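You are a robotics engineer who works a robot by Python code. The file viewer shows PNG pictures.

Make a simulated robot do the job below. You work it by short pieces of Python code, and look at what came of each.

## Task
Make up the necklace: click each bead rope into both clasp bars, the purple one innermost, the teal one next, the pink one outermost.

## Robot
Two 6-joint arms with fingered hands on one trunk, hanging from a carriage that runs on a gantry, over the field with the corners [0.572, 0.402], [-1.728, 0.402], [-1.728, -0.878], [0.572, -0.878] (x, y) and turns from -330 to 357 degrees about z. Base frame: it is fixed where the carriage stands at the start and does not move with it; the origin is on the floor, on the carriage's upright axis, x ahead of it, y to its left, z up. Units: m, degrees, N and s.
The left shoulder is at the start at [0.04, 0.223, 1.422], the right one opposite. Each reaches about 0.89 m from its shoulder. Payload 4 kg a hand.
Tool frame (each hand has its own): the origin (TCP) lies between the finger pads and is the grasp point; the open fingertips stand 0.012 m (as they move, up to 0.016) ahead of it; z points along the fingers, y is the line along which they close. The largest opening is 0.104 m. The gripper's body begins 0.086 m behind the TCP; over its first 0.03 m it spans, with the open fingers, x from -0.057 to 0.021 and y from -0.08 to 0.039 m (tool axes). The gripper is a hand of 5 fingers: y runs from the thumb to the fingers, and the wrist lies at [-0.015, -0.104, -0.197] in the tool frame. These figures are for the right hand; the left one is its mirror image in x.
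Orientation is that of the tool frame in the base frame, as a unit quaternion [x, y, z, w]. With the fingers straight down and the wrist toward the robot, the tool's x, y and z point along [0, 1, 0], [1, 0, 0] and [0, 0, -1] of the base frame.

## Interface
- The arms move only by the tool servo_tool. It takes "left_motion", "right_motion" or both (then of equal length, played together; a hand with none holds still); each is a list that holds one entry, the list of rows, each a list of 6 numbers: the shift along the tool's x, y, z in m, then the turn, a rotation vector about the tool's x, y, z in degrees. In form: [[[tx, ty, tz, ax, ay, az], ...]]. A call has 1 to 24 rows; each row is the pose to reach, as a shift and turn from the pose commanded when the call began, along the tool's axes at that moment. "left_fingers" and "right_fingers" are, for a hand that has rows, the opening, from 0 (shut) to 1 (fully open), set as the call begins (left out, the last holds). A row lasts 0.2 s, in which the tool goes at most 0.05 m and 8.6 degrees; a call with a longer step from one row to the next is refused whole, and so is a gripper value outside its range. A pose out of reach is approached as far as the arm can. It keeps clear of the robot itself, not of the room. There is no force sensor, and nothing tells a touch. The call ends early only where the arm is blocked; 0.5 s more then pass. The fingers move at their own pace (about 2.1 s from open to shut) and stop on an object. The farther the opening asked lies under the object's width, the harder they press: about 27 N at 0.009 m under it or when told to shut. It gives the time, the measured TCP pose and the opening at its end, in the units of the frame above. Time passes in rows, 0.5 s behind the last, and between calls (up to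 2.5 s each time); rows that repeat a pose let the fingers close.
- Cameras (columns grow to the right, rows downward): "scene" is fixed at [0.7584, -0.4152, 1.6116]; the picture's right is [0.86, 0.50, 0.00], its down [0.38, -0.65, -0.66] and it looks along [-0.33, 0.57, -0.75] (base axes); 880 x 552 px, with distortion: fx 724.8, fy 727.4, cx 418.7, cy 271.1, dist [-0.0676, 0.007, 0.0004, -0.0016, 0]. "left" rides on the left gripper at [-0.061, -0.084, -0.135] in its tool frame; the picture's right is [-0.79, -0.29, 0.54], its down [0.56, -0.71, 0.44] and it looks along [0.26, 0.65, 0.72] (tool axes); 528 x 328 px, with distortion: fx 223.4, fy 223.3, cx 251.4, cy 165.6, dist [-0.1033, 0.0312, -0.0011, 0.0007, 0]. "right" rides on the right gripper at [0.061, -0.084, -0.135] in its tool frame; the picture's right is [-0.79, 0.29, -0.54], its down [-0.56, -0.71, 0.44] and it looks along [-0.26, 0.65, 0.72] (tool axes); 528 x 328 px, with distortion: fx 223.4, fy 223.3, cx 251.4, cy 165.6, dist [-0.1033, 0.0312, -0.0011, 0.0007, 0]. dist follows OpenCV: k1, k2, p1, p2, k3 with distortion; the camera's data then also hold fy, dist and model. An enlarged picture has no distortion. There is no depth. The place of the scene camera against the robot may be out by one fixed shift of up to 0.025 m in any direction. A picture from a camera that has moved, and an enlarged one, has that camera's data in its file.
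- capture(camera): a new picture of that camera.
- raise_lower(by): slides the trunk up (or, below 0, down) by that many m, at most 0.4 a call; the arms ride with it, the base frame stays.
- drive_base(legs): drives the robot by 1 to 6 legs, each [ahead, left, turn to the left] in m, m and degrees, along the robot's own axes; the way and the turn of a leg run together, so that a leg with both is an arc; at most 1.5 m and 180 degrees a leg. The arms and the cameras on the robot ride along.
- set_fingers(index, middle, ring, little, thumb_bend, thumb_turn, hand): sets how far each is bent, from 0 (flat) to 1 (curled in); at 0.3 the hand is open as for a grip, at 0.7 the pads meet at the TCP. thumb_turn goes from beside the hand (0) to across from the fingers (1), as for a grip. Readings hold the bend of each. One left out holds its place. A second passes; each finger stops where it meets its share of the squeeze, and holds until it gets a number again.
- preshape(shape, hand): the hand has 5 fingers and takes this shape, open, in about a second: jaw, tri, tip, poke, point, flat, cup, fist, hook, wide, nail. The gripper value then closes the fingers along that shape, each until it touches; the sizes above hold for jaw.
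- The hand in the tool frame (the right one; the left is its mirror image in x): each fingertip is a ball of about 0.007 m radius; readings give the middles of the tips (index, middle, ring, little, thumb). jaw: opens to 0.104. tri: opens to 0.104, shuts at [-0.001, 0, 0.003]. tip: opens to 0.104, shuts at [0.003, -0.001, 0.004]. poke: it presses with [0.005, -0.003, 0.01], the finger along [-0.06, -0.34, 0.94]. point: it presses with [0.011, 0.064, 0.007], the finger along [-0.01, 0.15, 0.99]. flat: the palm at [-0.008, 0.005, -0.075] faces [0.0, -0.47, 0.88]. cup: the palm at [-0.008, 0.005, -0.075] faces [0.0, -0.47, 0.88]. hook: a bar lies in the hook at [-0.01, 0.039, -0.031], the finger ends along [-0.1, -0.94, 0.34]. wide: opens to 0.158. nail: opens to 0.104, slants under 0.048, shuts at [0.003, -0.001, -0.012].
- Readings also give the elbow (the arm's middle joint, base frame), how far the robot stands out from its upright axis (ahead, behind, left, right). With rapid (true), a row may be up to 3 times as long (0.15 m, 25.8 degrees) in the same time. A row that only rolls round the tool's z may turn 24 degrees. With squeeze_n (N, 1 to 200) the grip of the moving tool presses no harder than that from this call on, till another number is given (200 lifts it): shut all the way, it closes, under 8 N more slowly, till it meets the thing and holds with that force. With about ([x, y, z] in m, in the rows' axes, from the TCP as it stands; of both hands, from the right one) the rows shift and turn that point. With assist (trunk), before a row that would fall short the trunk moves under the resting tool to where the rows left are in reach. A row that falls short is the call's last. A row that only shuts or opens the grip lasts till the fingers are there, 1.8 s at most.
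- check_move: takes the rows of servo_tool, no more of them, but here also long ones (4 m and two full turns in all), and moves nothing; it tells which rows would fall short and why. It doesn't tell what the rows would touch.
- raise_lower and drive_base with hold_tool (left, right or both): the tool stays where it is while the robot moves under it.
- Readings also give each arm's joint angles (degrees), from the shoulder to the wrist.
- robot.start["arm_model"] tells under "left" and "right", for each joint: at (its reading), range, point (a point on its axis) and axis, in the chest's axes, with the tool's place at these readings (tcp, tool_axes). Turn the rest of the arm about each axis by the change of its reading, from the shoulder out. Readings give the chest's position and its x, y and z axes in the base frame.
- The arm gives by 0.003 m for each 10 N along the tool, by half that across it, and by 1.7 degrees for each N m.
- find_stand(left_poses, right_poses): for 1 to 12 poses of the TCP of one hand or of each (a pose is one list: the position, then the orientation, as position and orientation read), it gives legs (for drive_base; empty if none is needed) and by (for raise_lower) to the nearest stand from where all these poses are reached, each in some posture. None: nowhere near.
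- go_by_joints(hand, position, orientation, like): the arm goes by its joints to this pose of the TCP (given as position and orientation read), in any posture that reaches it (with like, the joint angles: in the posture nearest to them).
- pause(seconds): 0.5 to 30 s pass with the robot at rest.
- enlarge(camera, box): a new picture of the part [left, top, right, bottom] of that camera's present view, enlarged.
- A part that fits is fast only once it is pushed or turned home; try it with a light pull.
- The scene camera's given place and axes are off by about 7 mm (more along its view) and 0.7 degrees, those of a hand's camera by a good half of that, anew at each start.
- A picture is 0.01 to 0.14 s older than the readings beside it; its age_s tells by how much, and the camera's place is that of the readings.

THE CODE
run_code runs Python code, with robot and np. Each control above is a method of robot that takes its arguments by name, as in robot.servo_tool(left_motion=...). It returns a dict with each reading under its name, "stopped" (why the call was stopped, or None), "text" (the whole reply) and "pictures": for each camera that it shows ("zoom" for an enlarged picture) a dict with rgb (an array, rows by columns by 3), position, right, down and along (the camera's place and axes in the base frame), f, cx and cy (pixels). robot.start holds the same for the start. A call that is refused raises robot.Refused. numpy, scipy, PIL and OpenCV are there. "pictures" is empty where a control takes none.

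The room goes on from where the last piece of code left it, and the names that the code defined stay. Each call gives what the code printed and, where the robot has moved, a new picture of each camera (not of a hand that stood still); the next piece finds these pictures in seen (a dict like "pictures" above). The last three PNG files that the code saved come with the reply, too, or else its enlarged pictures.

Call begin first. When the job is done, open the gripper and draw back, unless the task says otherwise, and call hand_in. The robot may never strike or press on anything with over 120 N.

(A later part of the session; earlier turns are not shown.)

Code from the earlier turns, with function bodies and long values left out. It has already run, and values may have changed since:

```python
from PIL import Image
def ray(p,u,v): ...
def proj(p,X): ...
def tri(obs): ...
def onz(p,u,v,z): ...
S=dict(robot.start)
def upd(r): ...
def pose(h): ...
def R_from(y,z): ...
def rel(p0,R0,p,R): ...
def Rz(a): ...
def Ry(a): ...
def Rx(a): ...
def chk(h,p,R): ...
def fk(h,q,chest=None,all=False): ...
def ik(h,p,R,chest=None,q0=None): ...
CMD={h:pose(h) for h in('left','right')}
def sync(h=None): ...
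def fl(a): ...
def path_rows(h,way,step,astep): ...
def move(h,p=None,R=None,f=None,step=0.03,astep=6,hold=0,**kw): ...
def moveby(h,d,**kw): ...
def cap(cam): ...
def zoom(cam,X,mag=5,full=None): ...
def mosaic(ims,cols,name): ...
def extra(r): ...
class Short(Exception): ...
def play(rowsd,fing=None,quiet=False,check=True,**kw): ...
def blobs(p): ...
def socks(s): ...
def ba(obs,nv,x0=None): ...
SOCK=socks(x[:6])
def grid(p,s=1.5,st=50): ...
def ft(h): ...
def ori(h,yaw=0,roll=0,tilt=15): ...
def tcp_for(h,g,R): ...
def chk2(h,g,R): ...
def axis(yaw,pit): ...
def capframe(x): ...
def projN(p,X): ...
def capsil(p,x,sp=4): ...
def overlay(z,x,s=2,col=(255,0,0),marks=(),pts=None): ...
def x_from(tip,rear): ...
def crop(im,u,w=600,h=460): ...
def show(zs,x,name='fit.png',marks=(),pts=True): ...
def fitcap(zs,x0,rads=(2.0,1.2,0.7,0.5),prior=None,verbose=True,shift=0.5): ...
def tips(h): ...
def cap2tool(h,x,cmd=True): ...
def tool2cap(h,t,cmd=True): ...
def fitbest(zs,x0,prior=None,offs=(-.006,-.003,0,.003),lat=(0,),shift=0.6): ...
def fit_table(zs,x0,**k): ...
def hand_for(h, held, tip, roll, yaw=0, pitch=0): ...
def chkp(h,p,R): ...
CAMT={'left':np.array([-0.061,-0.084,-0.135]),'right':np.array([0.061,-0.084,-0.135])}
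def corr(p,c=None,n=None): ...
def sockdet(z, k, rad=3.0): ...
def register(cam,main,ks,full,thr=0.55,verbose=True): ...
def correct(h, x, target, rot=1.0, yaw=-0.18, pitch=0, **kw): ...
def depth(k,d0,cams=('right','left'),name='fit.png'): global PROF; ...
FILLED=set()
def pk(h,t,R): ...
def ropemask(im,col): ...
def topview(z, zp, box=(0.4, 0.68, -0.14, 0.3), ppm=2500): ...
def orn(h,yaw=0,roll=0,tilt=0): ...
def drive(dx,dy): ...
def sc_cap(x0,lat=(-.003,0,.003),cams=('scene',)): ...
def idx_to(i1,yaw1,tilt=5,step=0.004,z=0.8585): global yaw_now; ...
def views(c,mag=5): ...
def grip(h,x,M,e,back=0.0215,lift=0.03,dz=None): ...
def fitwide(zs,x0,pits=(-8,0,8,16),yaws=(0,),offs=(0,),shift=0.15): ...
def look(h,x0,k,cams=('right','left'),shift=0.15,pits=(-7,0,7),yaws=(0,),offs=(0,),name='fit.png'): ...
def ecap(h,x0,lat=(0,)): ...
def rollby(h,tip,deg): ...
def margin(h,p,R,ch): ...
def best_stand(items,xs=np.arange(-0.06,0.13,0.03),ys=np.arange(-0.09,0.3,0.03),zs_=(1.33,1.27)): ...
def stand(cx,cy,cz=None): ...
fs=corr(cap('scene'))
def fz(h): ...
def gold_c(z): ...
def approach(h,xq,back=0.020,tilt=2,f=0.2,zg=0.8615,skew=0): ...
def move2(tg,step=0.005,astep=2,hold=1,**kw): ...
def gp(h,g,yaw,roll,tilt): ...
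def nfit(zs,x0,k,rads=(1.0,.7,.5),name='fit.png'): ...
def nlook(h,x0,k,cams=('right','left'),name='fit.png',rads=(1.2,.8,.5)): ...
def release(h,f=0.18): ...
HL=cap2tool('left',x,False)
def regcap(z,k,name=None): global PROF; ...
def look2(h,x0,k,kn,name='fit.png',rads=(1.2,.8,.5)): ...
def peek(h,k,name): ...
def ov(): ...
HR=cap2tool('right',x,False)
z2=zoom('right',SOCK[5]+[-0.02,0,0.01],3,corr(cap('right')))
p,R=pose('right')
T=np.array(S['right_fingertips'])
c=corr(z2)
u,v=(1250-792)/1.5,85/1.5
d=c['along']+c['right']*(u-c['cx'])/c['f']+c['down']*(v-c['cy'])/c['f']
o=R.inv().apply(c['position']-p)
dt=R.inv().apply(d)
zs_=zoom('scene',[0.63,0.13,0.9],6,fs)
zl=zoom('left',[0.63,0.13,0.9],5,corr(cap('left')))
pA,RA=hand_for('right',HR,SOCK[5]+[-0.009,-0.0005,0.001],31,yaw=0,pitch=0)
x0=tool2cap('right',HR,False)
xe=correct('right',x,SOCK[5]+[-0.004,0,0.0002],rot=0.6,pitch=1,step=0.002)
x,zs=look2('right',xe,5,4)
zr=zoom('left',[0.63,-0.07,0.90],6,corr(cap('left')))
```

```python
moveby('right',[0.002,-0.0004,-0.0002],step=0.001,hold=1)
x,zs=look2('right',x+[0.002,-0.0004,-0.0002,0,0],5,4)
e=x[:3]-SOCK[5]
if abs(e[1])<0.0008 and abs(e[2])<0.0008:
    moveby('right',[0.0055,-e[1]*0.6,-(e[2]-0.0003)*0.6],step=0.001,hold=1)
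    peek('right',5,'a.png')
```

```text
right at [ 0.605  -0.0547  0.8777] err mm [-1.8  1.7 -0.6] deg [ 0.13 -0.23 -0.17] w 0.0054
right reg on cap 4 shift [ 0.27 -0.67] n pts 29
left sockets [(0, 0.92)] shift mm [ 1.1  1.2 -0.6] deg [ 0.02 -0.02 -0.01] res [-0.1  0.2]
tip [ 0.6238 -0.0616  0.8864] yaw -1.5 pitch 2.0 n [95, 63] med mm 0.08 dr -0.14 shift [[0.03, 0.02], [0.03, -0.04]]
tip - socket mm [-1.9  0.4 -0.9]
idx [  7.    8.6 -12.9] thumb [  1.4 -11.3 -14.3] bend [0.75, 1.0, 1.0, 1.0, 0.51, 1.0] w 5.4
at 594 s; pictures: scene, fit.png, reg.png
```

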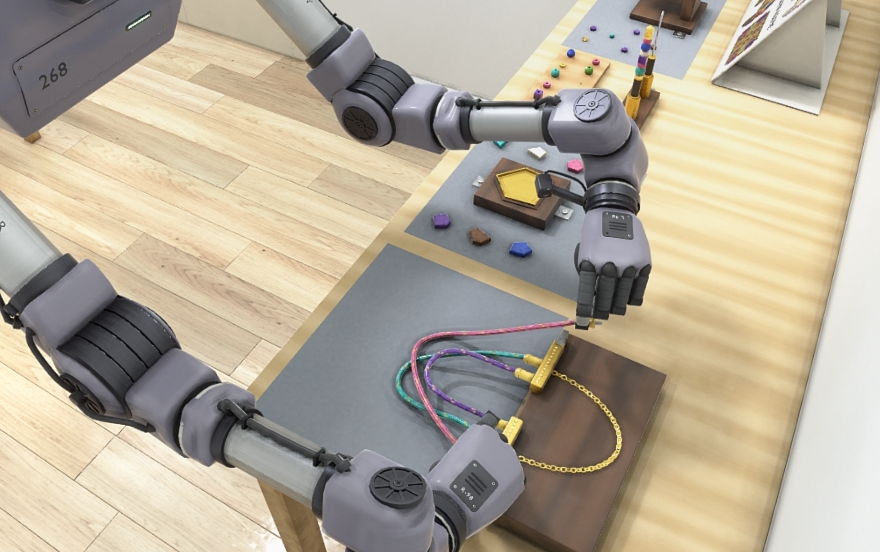

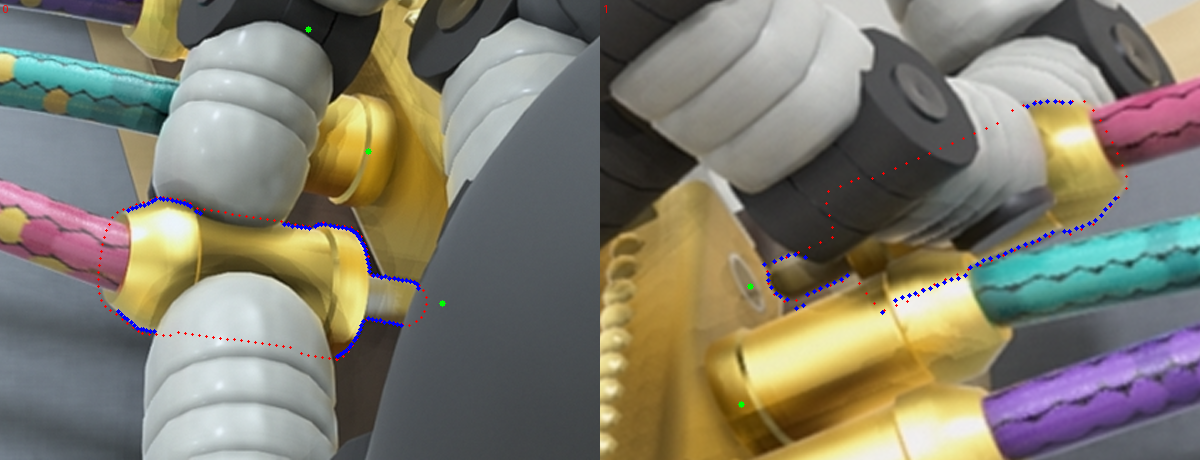

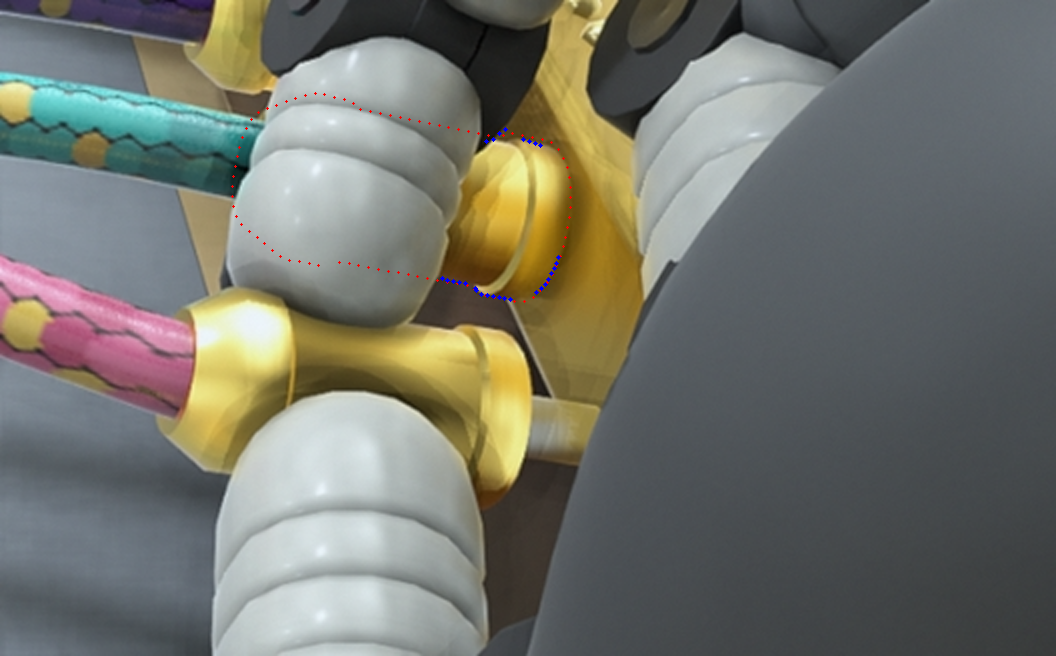

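```python
moveby('right',[-0.0003,-0.0002,0.0012],step=0.001,hold=1)
x,zs=look2('right',x+[-0.0003,-0.0002,0.001,0,0],5,4)
e=x[:3]-SOCK[5]
if abs(e[1])<0.0007 and abs(e[2]-0.0003)<0.0006:
    moveby('right',[0.0055,-e[1]*0.6,-(e[2]-0.0003)*0.6],step=0.001,hold=1)
    peek('right',5,'a.png')
```

```text
right at [ 0.6058 -0.0554  0.8804] err mm [-0.7  1.2  0.9] deg [ 0.13 -0.23 -0.17] w 0.0058
right reg on cap 4 shift [-0.96  0.19] n pts 33
left sockets [(0, 0.92)] shift mm [ 1.1  1.2 -0.6] deg [ 0.02 -0.02 -0.01] res [-0.1  0.2]
tip [ 0.6227 -0.0622  0.8884] yaw -2.1 pitch 1.9 n [95, 49] med mm 0.08 dr -0.14 shift [[0.02, 0.02], [0.02, -0.04]]
tip - socket mm [-2.9 -0.2  1.1]
idx [  7.    7.1 -12.4] thumb [  1.4 -11.3 -14.3] bend [0.75, 1.0, 1.0, 1.0, 0.51, 1.0] w 5.8
at 595 s; pictures: scene, fit.png, reg.png
```

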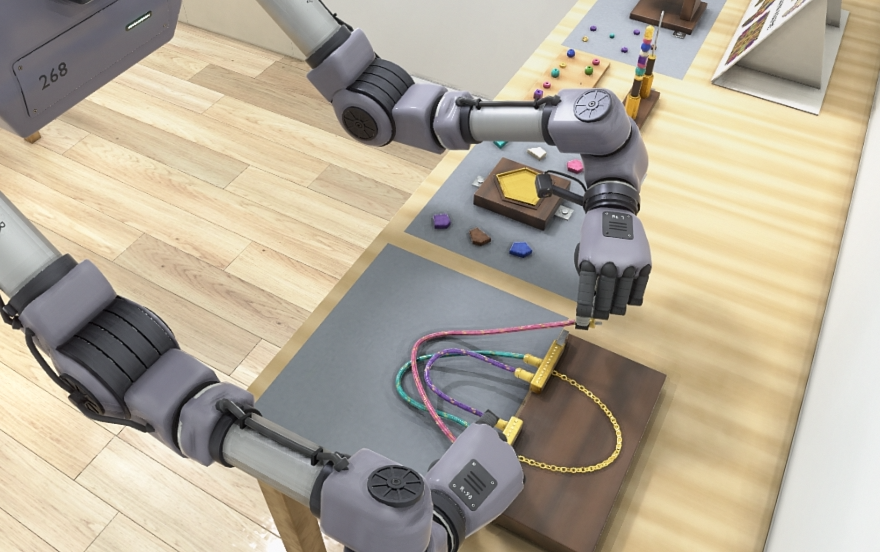

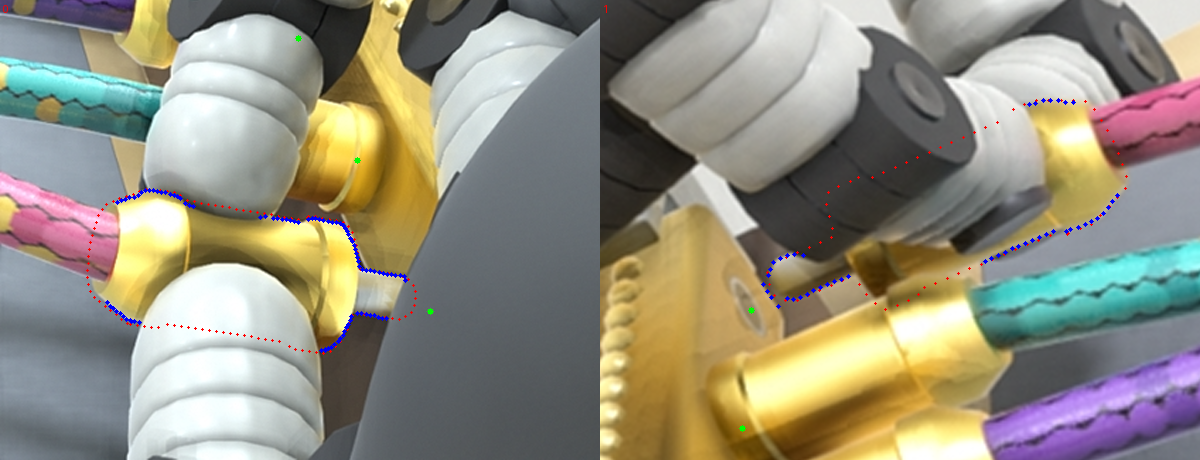

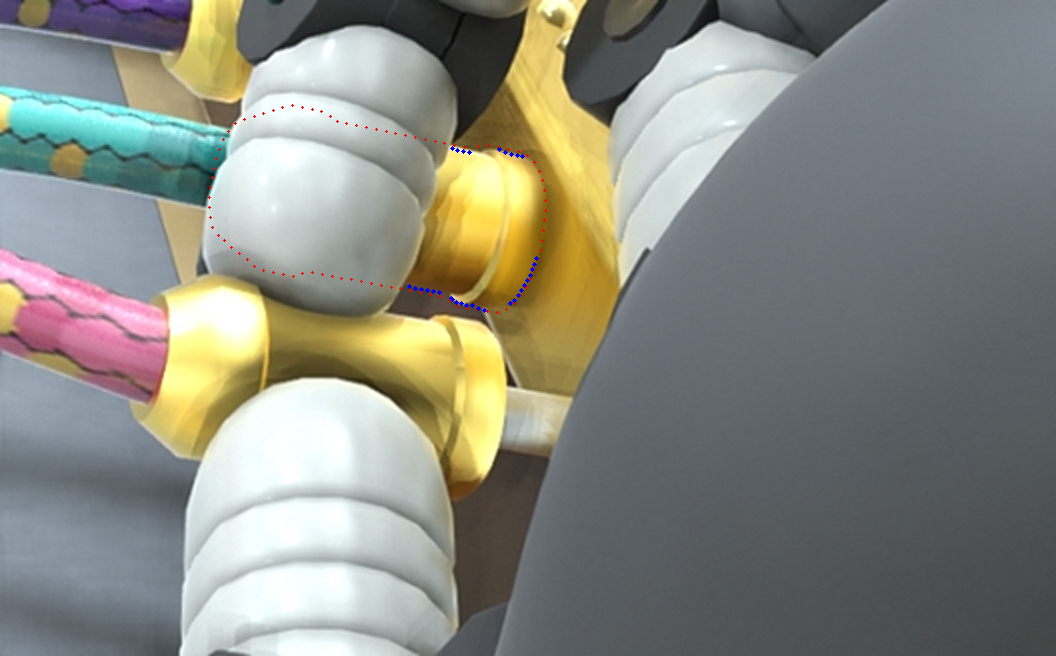

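```python
moveby('right',[0.0055,0,-0.0001],step=0.001,hold=1)
peek('right',5,'a.png')
```

```text
right at [ 0.6096 -0.0557  0.8788] err mm [-2.4  0.9 -0.6] deg [ 0.27 -0.23 -0.2 ] w 0.0058
idx [  7.    7.1 -12.4] thumb [  1.4 -11.3 -14.3] bend [0.75, 1.0, 1.0, 1.0, 0.51, 1.0] w 5.8
at 597 s; pictures: scene, right, a.png
```

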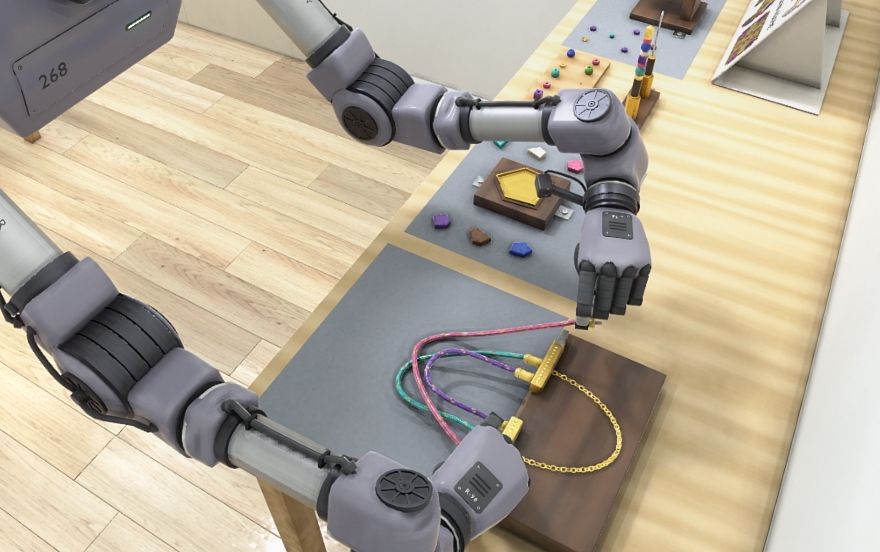

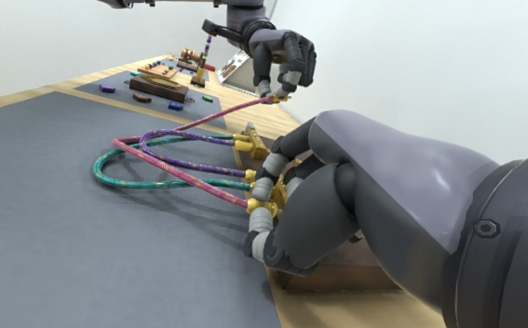

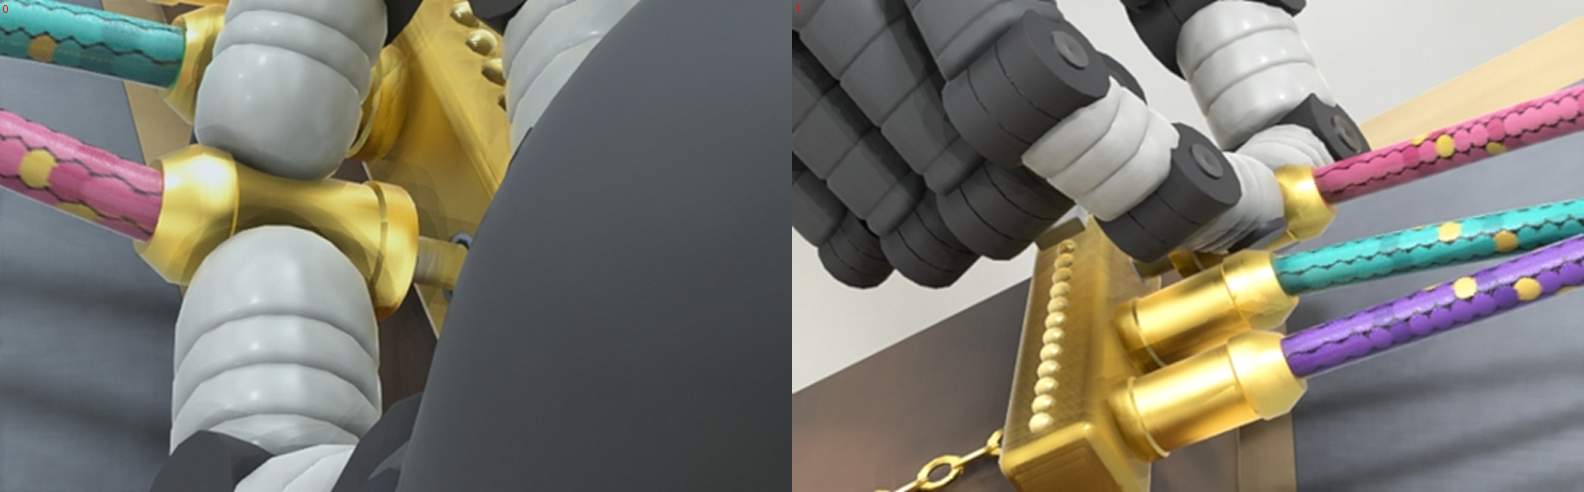

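```python
moveby('right',[0.004,0,0],step=0.001,hold=1);peek('right',5,'a.png')
moveby('right',[0.003,0,0],step=0.001,hold=1);peek('right',5,'b.png')
moveby('right',[0.0025,0,0],step=0.001,hold=1);peek('right',5,'c.png')
```

```text
right at [ 0.6128 -0.0555  0.8787] err mm [-3.2  1.1 -0.7] deg [ 0.26 -0.28 -0.07] w 0.0055
idx [  7.    7.1 -12.4] thumb [  0.7 -10.9 -13. ] bend [0.75, 1.0, 1.0, 1.0, 0.51, 1.0] w 5.5
right at [ 0.6137 -0.0558  0.878 ] err mm [-5.3  0.8 -1.4] deg [ 0.15 -0.26 -0.06] w 0.0055
idx [  7.    7.1 -12.4] thumb [  1.3 -10.4 -13.2] bend [0.75, 1.0, 1.0, 1.0, 0.51, 1.0] w 5.5
right at [ 0.6173 -0.0562  0.8794] err mm [-4.2  0.4  0. ] deg [ 0.15 -0.26 -0.06] w 0.0055
idx [  7.    7.1 -12.4] thumb [  3.3 -12.2 -12.6] bend [0.75, 1.0, 1.0, 1.0, 0.51, 1.0] w 5.5
at 600 s; pictures: scene, right, a.png, b.png, c.png
```

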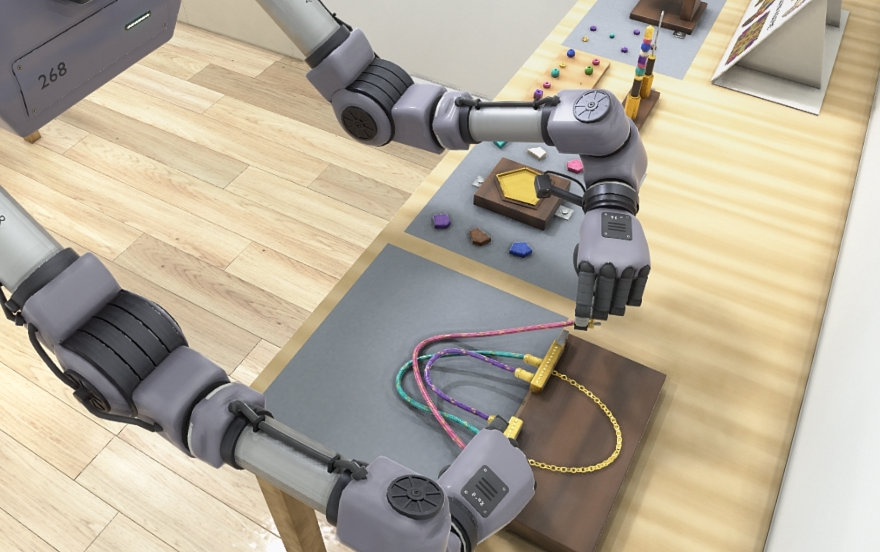

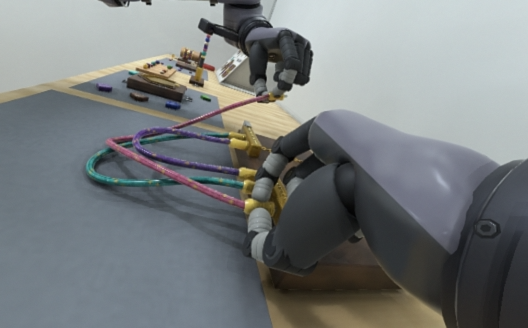

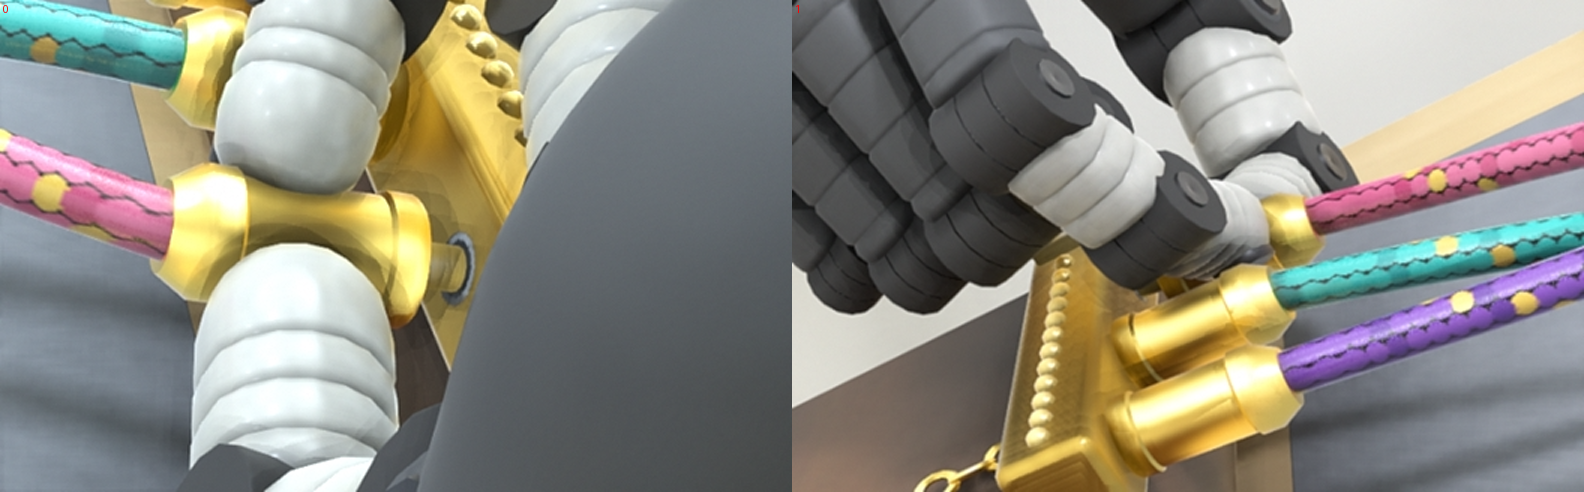

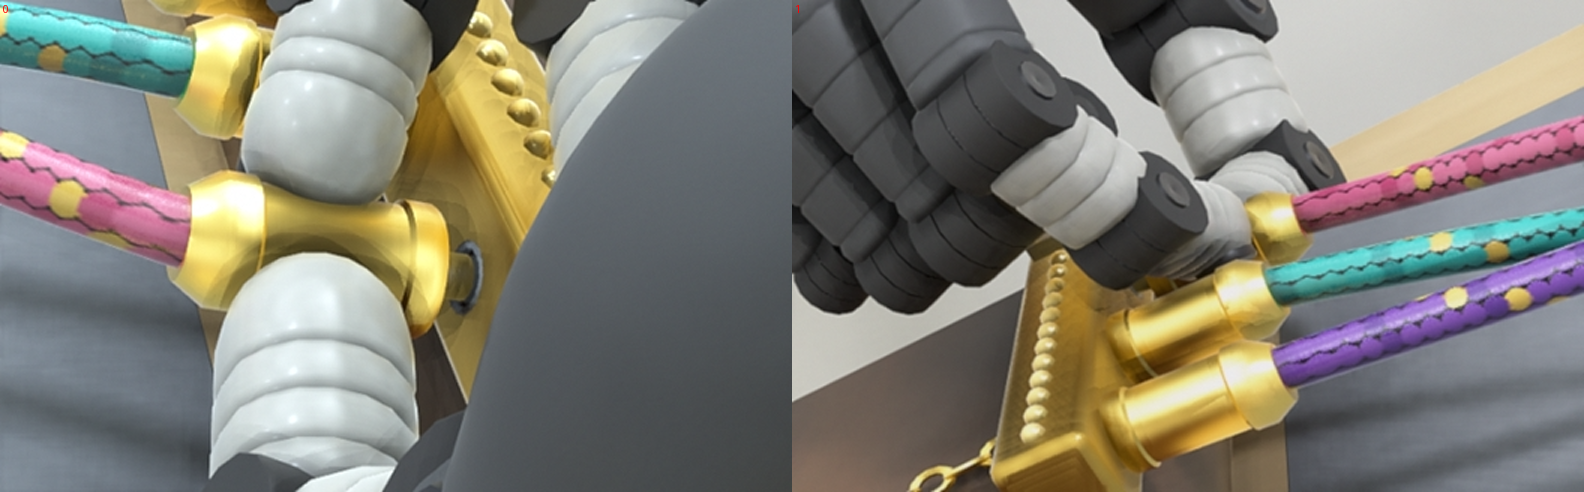

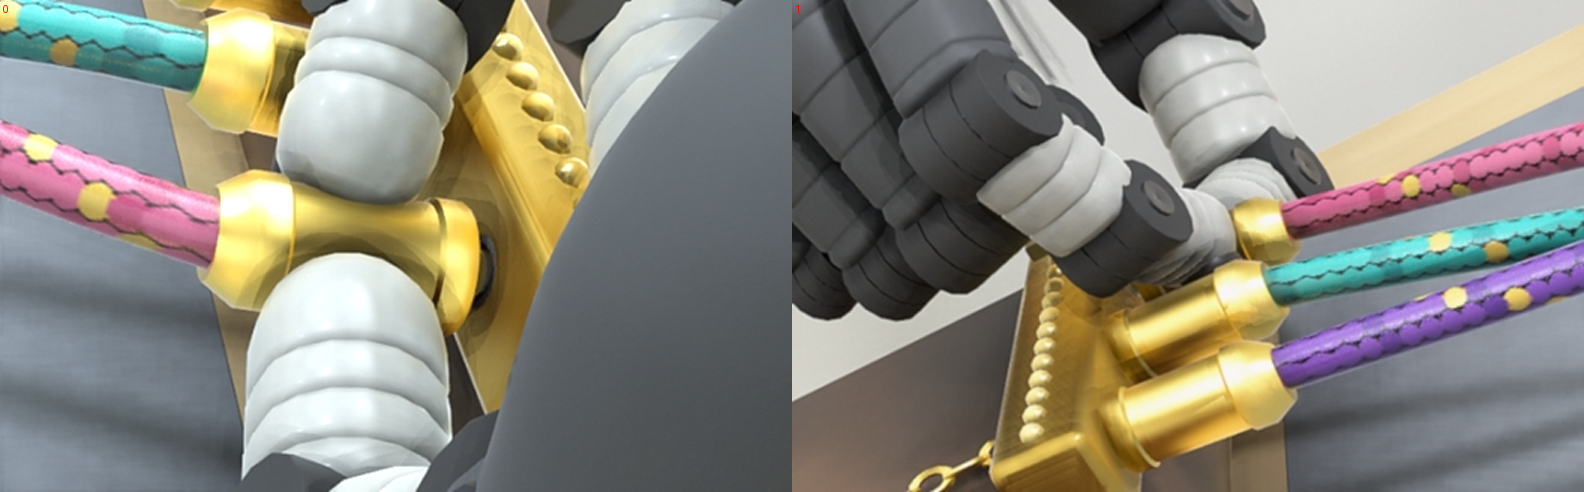

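```python
moveby('right',[0.002,0,0],step=0.001,hold=1);peek('right',5,'a.png')
x=depth(5,0.007,cams=('right',),name='f.png')
```

```text
right at [ 0.6185 -0.0558  0.8776] err mm [-5.   0.8 -1.8] deg [ 0.28 -0.12 -0.17] w 0.0057
idx [  7.2   6.8 -12.7] thumb [  1.4 -11.3 -13.1] bend [0.75, 1.0, 1.0, 1.0, 0.51, 1.0] w 5.7
tip [ 0.6313 -0.0621  0.887 ] yaw -0.4 pitch 2.9 n [76] med mm 0.04 dr -0.20 shift [[-0.07, 0.24]]
depth mm [ 5.7 -0.1 -0.2]
at 601 s; pictures: scene, a.png, f.png
```

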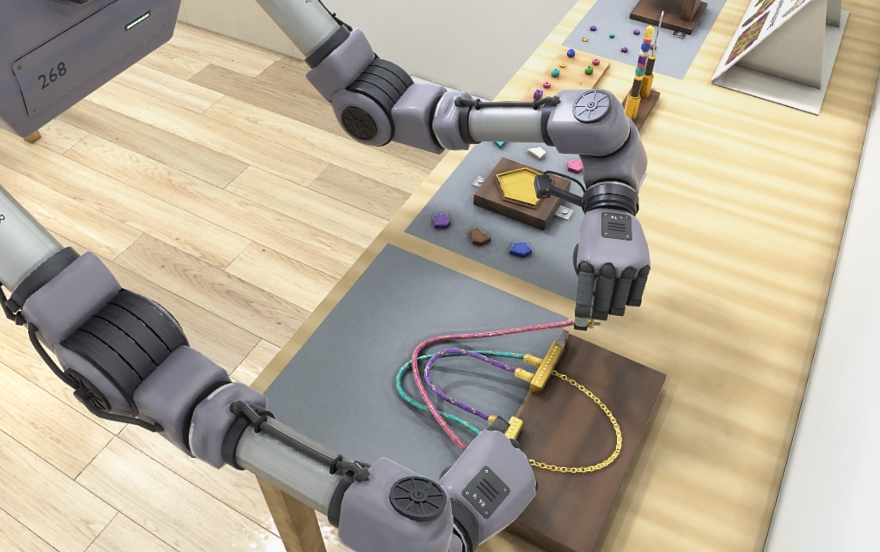

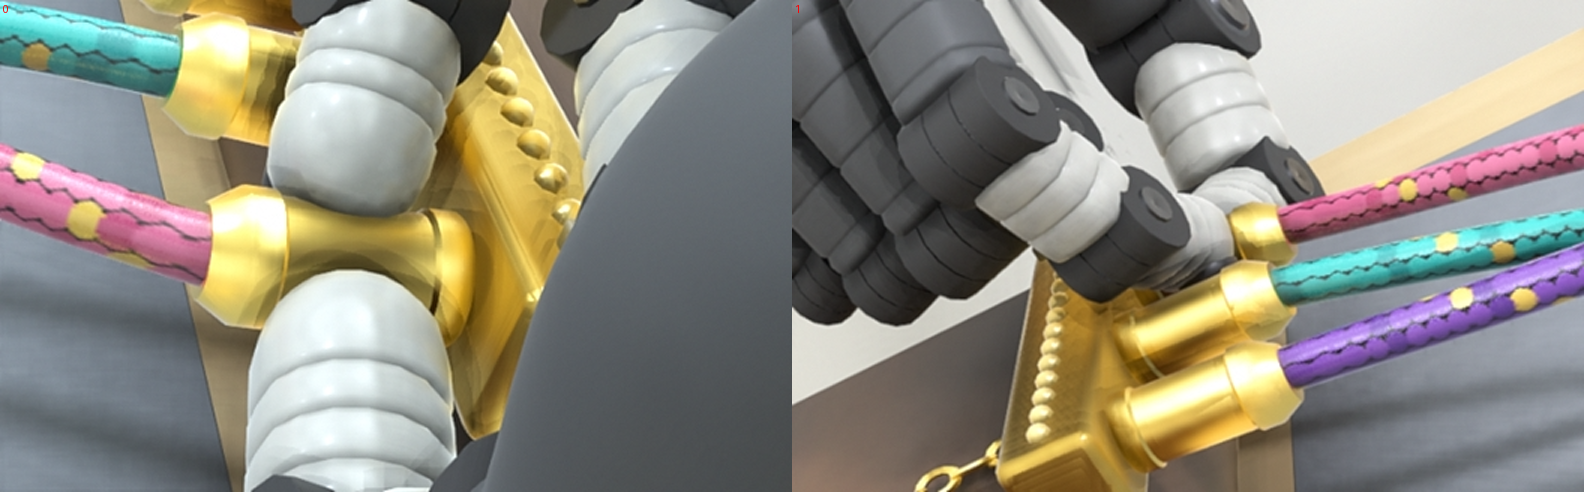

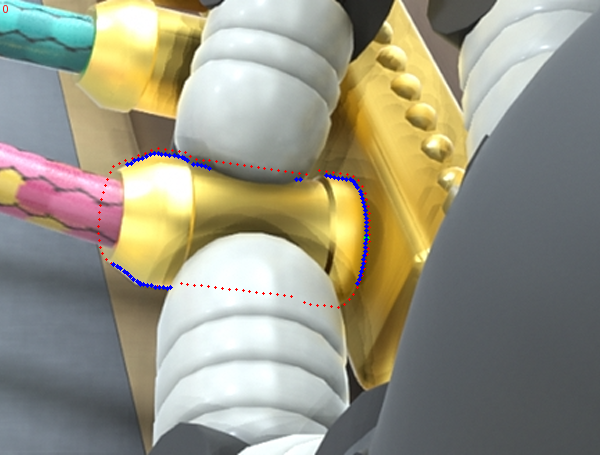

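```python
moveby('right',[-0.003,0,0.0014],step=0.001,hold=0)
rollby('right',SOCK[5]+[0,0,0.0005],3)
peek('right',5,'a.png')
moveby('right',[0.004,0,0],step=0.001,hold=1);peek('right',5,'b.png')
```

```text
right at [ 0.6173 -0.056   0.8792] err mm [-3.2  0.6 -1.6] deg [ 0.15 -0.12 -0.14] w 0.0055
idx [  7.2   6.3 -11.7] thumb [ -0.3 -11.6 -13.3] bend [0.75, 1.0, 1.0, 1.0, 0.51, 1.0] w 5.4
right at [ 0.6175 -0.0566  0.8802] err mm [-7.  -0.3 -0.9] deg [0.24 0.11 0.1 ] w 0.0054
clock: 603.6
left_position: [0.6602, 0.1092, 0.9414]
left_orientation: [0.935, 0.168, 0.052, 0.307]
left_width: 0.0051
left_shape: nail
left_bend: [0.75, 1.0, 1.0, 1.0, 0.5, 1.0]
left_fingertips: [[-0.0075, 0.0072, -0.0113], [0.0098, -0.0022, -0.0592], [0.0265, -0.0041, -0.0655], [0.0431, -0.0082, -0.0701], [-0.001, -0.0113, -0.0142]]
left_joint angles: [36.2, 4.8, 0.0, 72.8, 71.7, -78.4, -65.6]
left_elbow: [0.2881, 0.2703, 1.0209]
right_position: [0.6175, -0.0566, 0.8802]
right_orientation: [0.13, 0.944, 0.273, -0.135]
right_width: 0.0054
right_shape: nail
right_bend: [0.75, 1.0, 1.0, 1.0, 0.51, 1.0]
right_fingertips: [[0.0072, 0.0063, -0.0117], [-0.0103, -0.003, -0.0591], [-0.0268, -0.0046, -0.0662], [-0.0432, -0.0076, -0.0706], [0.001, -0.0112, -0.0129]]
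right_joint angles: [46.0, 2.2, 0.0, 46.1, 70.4, -89.8, -67.3]
right_elbow: [0.324, -0.22, 1.0651]
right joints allow a turn about the tool's z of: [90.0, 0.0]
trunk travel left (down, up): [-0.534, 0.266]
robot x, y, heading: [0.021, 0.0221, -0.4]
stands out: [0.688, 0.094, 0.338, 0.314]
chest position: [0.0176, 0.0186, 1.2803]
chest axes: [[1.0, -0.0055, -0.0017], [0.0055, 1.0, 0.0], [0.0017, 0.0, 1.0]]
Traceback (most recent call last):
  File "code164", line 4, in <module>
    moveby('right',[0.004,0,0],step=0.001,hold=1);peek('right',5,'b.png')
    ~~~~~~^^^^^^^^^^^^^^^^^^^^^^^^^^^^^^^^^^^^^^^
  File "code6", line 39, in moveby
    def moveby(h,d,**kw): return move(h,CMD[h][0]+np.array(d,float),**kw)
                                 ~~~~^^^^^^^^^^^^^^^^^^^^^^^^^^^^^^^^^^^^
  File "code6", line 38, in move
    return play({h:rows},None if f is None else {h:f},**kw)
  File "code12", line 31, in play
    print(r['text']);sync();raise Short('stopped or off track')
                            ^^^^^^^^^^^^^^^^^^^^^^^^^^^^^^^^^^^
Short: stopped or off track
at 604 s; pictures: scene, a.png
```

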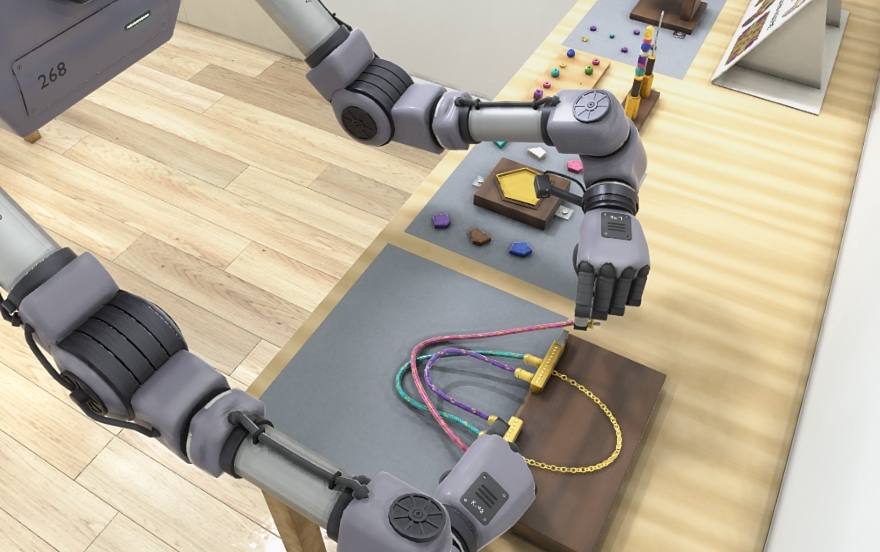

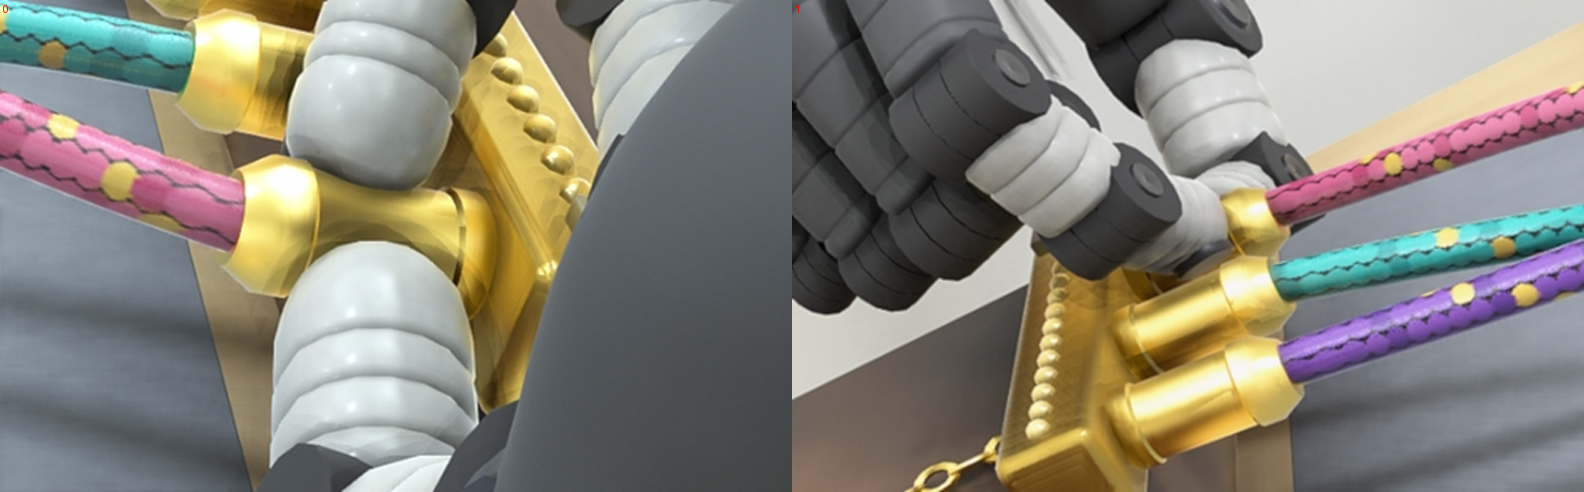

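```python
CMD['right']=(np.array([0.6245,-0.0563,0.8811]),CMD['right'][1])
moveby('right',[-0.006,0,0],step=0.0015,hold=1)
peek('right',5,'a.png')
move('right',f=0,squeeze_n=5,hold=2)
moveby('right',[-0.0055,0,0],step=0.001,hold=1);peek('right',5,'b.png')
```

```text
right at [ 0.6164 -0.0566  0.8802] err mm [-2.1 -0.3 -0.9] deg [ 0.11 -0.08 -0.17] w 0.0048
idx [  7.2   6.3 -11.7] thumb [  0.  -10.6 -12.5] bend [0.75, 1.0, 1.0, 1.0, 0.51, 1.0] w 4.8
right at [ 0.6166 -0.0565  0.8807] err mm [-1.9 -0.2 -0.4] deg [ 0.11 -0.08 -0.17] w 0.0055
right at [ 0.6136 -0.0558  0.882 ] err mm [0.6 0.5 0.9] deg [ 0.08 -0.09 -0.15] w 0.0052
idx [  6.6   7.9 -12. ] thumb [ -0.1 -12.4 -13. ] bend [0.75, 1.0, 1.0, 1.0, 0.5, 1.0] w 5.2
at 607 s; pictures: scene, right, a.png, b.png
```

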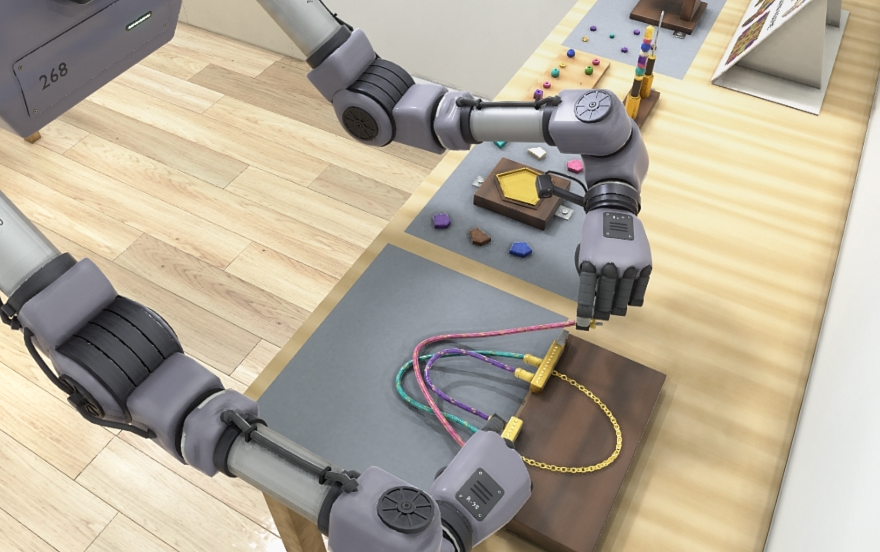

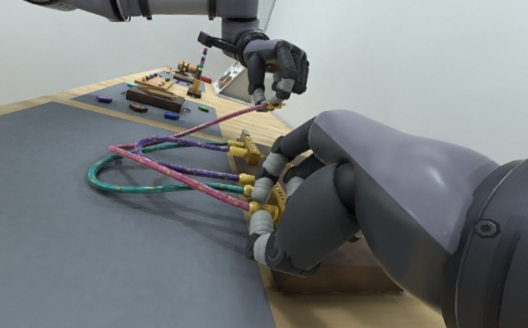

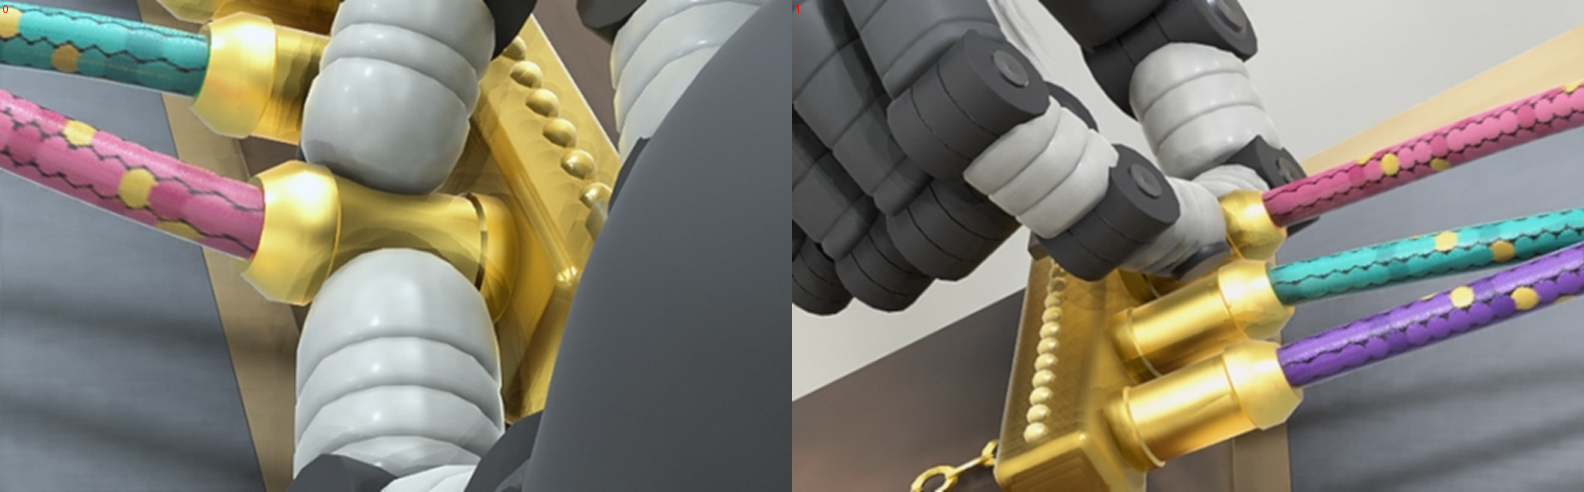

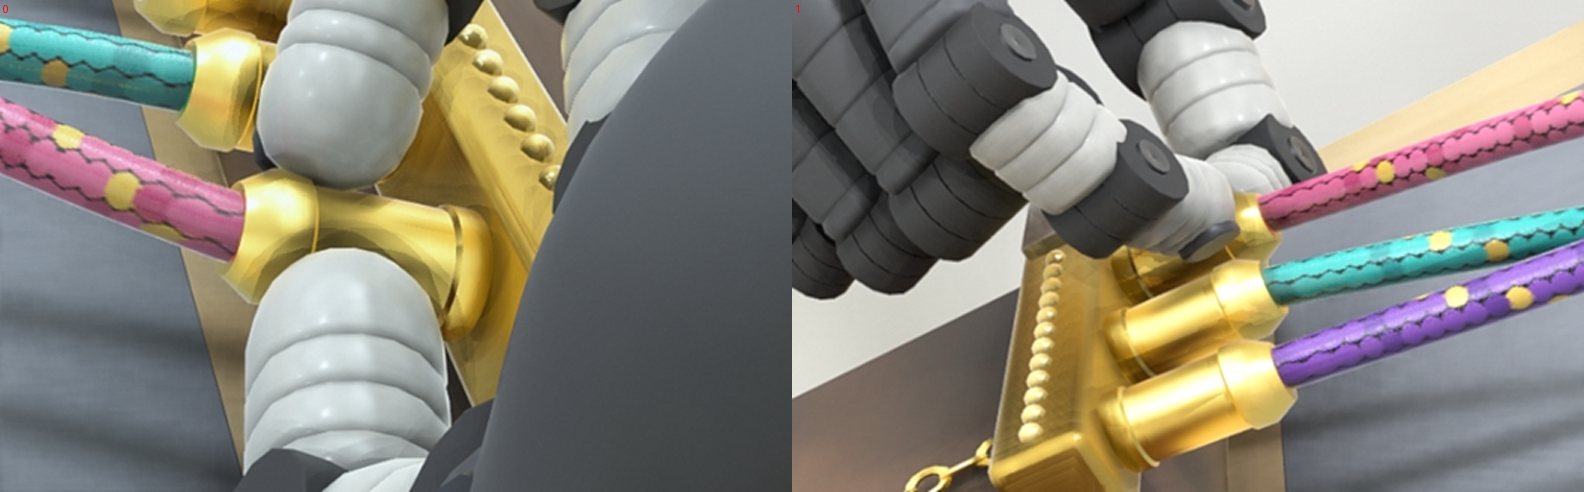

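```python
FILLED.add(5)
release('right')
peek('right',5,'a.png')
moveby('right',[0,-0.01,0.04],step=0.008,quiet=True)
pRv,RRv=gp('right',[0.680,-0.052,0.957],0,35,10)
cam=pRv+RRv.apply(CAMT['right']);d=cam-SOCK[0];print('cam',cam,'elev',np.degrees(np.arctan2(d[2],np.hypot(d[0],d[1]))))
move('right',pRv,RRv,step=0.01,astep=3,hold=1)
pA,RA=hand_for('left',HL,SOCK[0]+[-0.014,0.010,0.045],34,yaw=3)
print(chkp('left',pA,RA))
move('left',pA,RA,step=0.004,astep=2,hold=1,squeeze_n=16)
x0=tool2cap('left',HL,False)
x,zs=look('left',x0,0,cams=('left','right'),pits=(-7,0,7),yaws=(-5,0,5),offs=(0,0.002))
HLp=cap2tool('left',x,False);print(HLp,HL)
```

```text
right at [ 0.614  -0.0575  0.8825] err mm [-0.4  0.2  1.1] deg [-0.06 -0.29 -0.2 ] w 0.0182
idx [  6.6  16.6 -11.1] thumb [  0.3 -18.2 -12.2] bend [0.72, 0.92, 0.95, 0.96, 0.5, 1.0] w 18.2
right at [ 0.6128 -0.0652  0.8935] err mm [-1.   0.6  0.9] deg [-0.03 -0.08 -0.14] w 0.0182
idx [  6.6  16.6 -11.1] thumb [  0.3 -18.2 -12.2] bend [0.72, 0.93, 0.95, 0.96, 0.5, 1.0] w 18.2
idx [  6.6  16.6 -11.1] thumb [  0.3 -18.2 -12.2] bend [0.72, 0.93, 0.95, 0.96, 0.5, 1.0] w 18.2
cam [ 0.5846 -0.168   1.0071] elev 23.37883514434648
right at [ 0.686  -0.0459  0.9471] err mm [-0.4 -0.9 -0.7] deg [-0.51  0.16 -0.24] w 0.0182
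('every row is in reach', (array([ 33.6,   5. ,   0. ,  75.6,  72.8, -91. , -53.8]), 0.0))
left at [0.5987 0.1076 0.9253] err mm [ 2.2 -0.1 -0.3] deg [ 0.12 -0.08 -0.03] w 0.0046
left sockets [] shift mm [0. 0. 0.] deg [0. 0. 0.] res []
right sockets [] shift mm [0. 0. 0.] deg [0. 0. 0.] res []
tip [0.6144 0.1155 0.9336] yaw 6.0 pitch 1.5 n [75, 91] med mm 0.07 dr -0.14 shift [[0.08, 0.01], [0.07, -0.01]]
tip - socket mm [-11.7   9.4  46.3] idx [ -6.2   5.4 -12.1] thumb [ -1.4 -11.9 -13.9] bend [0.75, 1.0, 1.0, 1.0, 0.5, 1.0] w 4.6
(array([ 0.0145,  0.003 , -0.0126]), array([ 0.9516,  0.2569, -0.1687])) (array([ 0.0149,  0.0019, -0.0116]), array([ 0.9503,  0.2876, -0.1189]))
at 620 s; pictures: scene, right, left, a.png, fit.png
```

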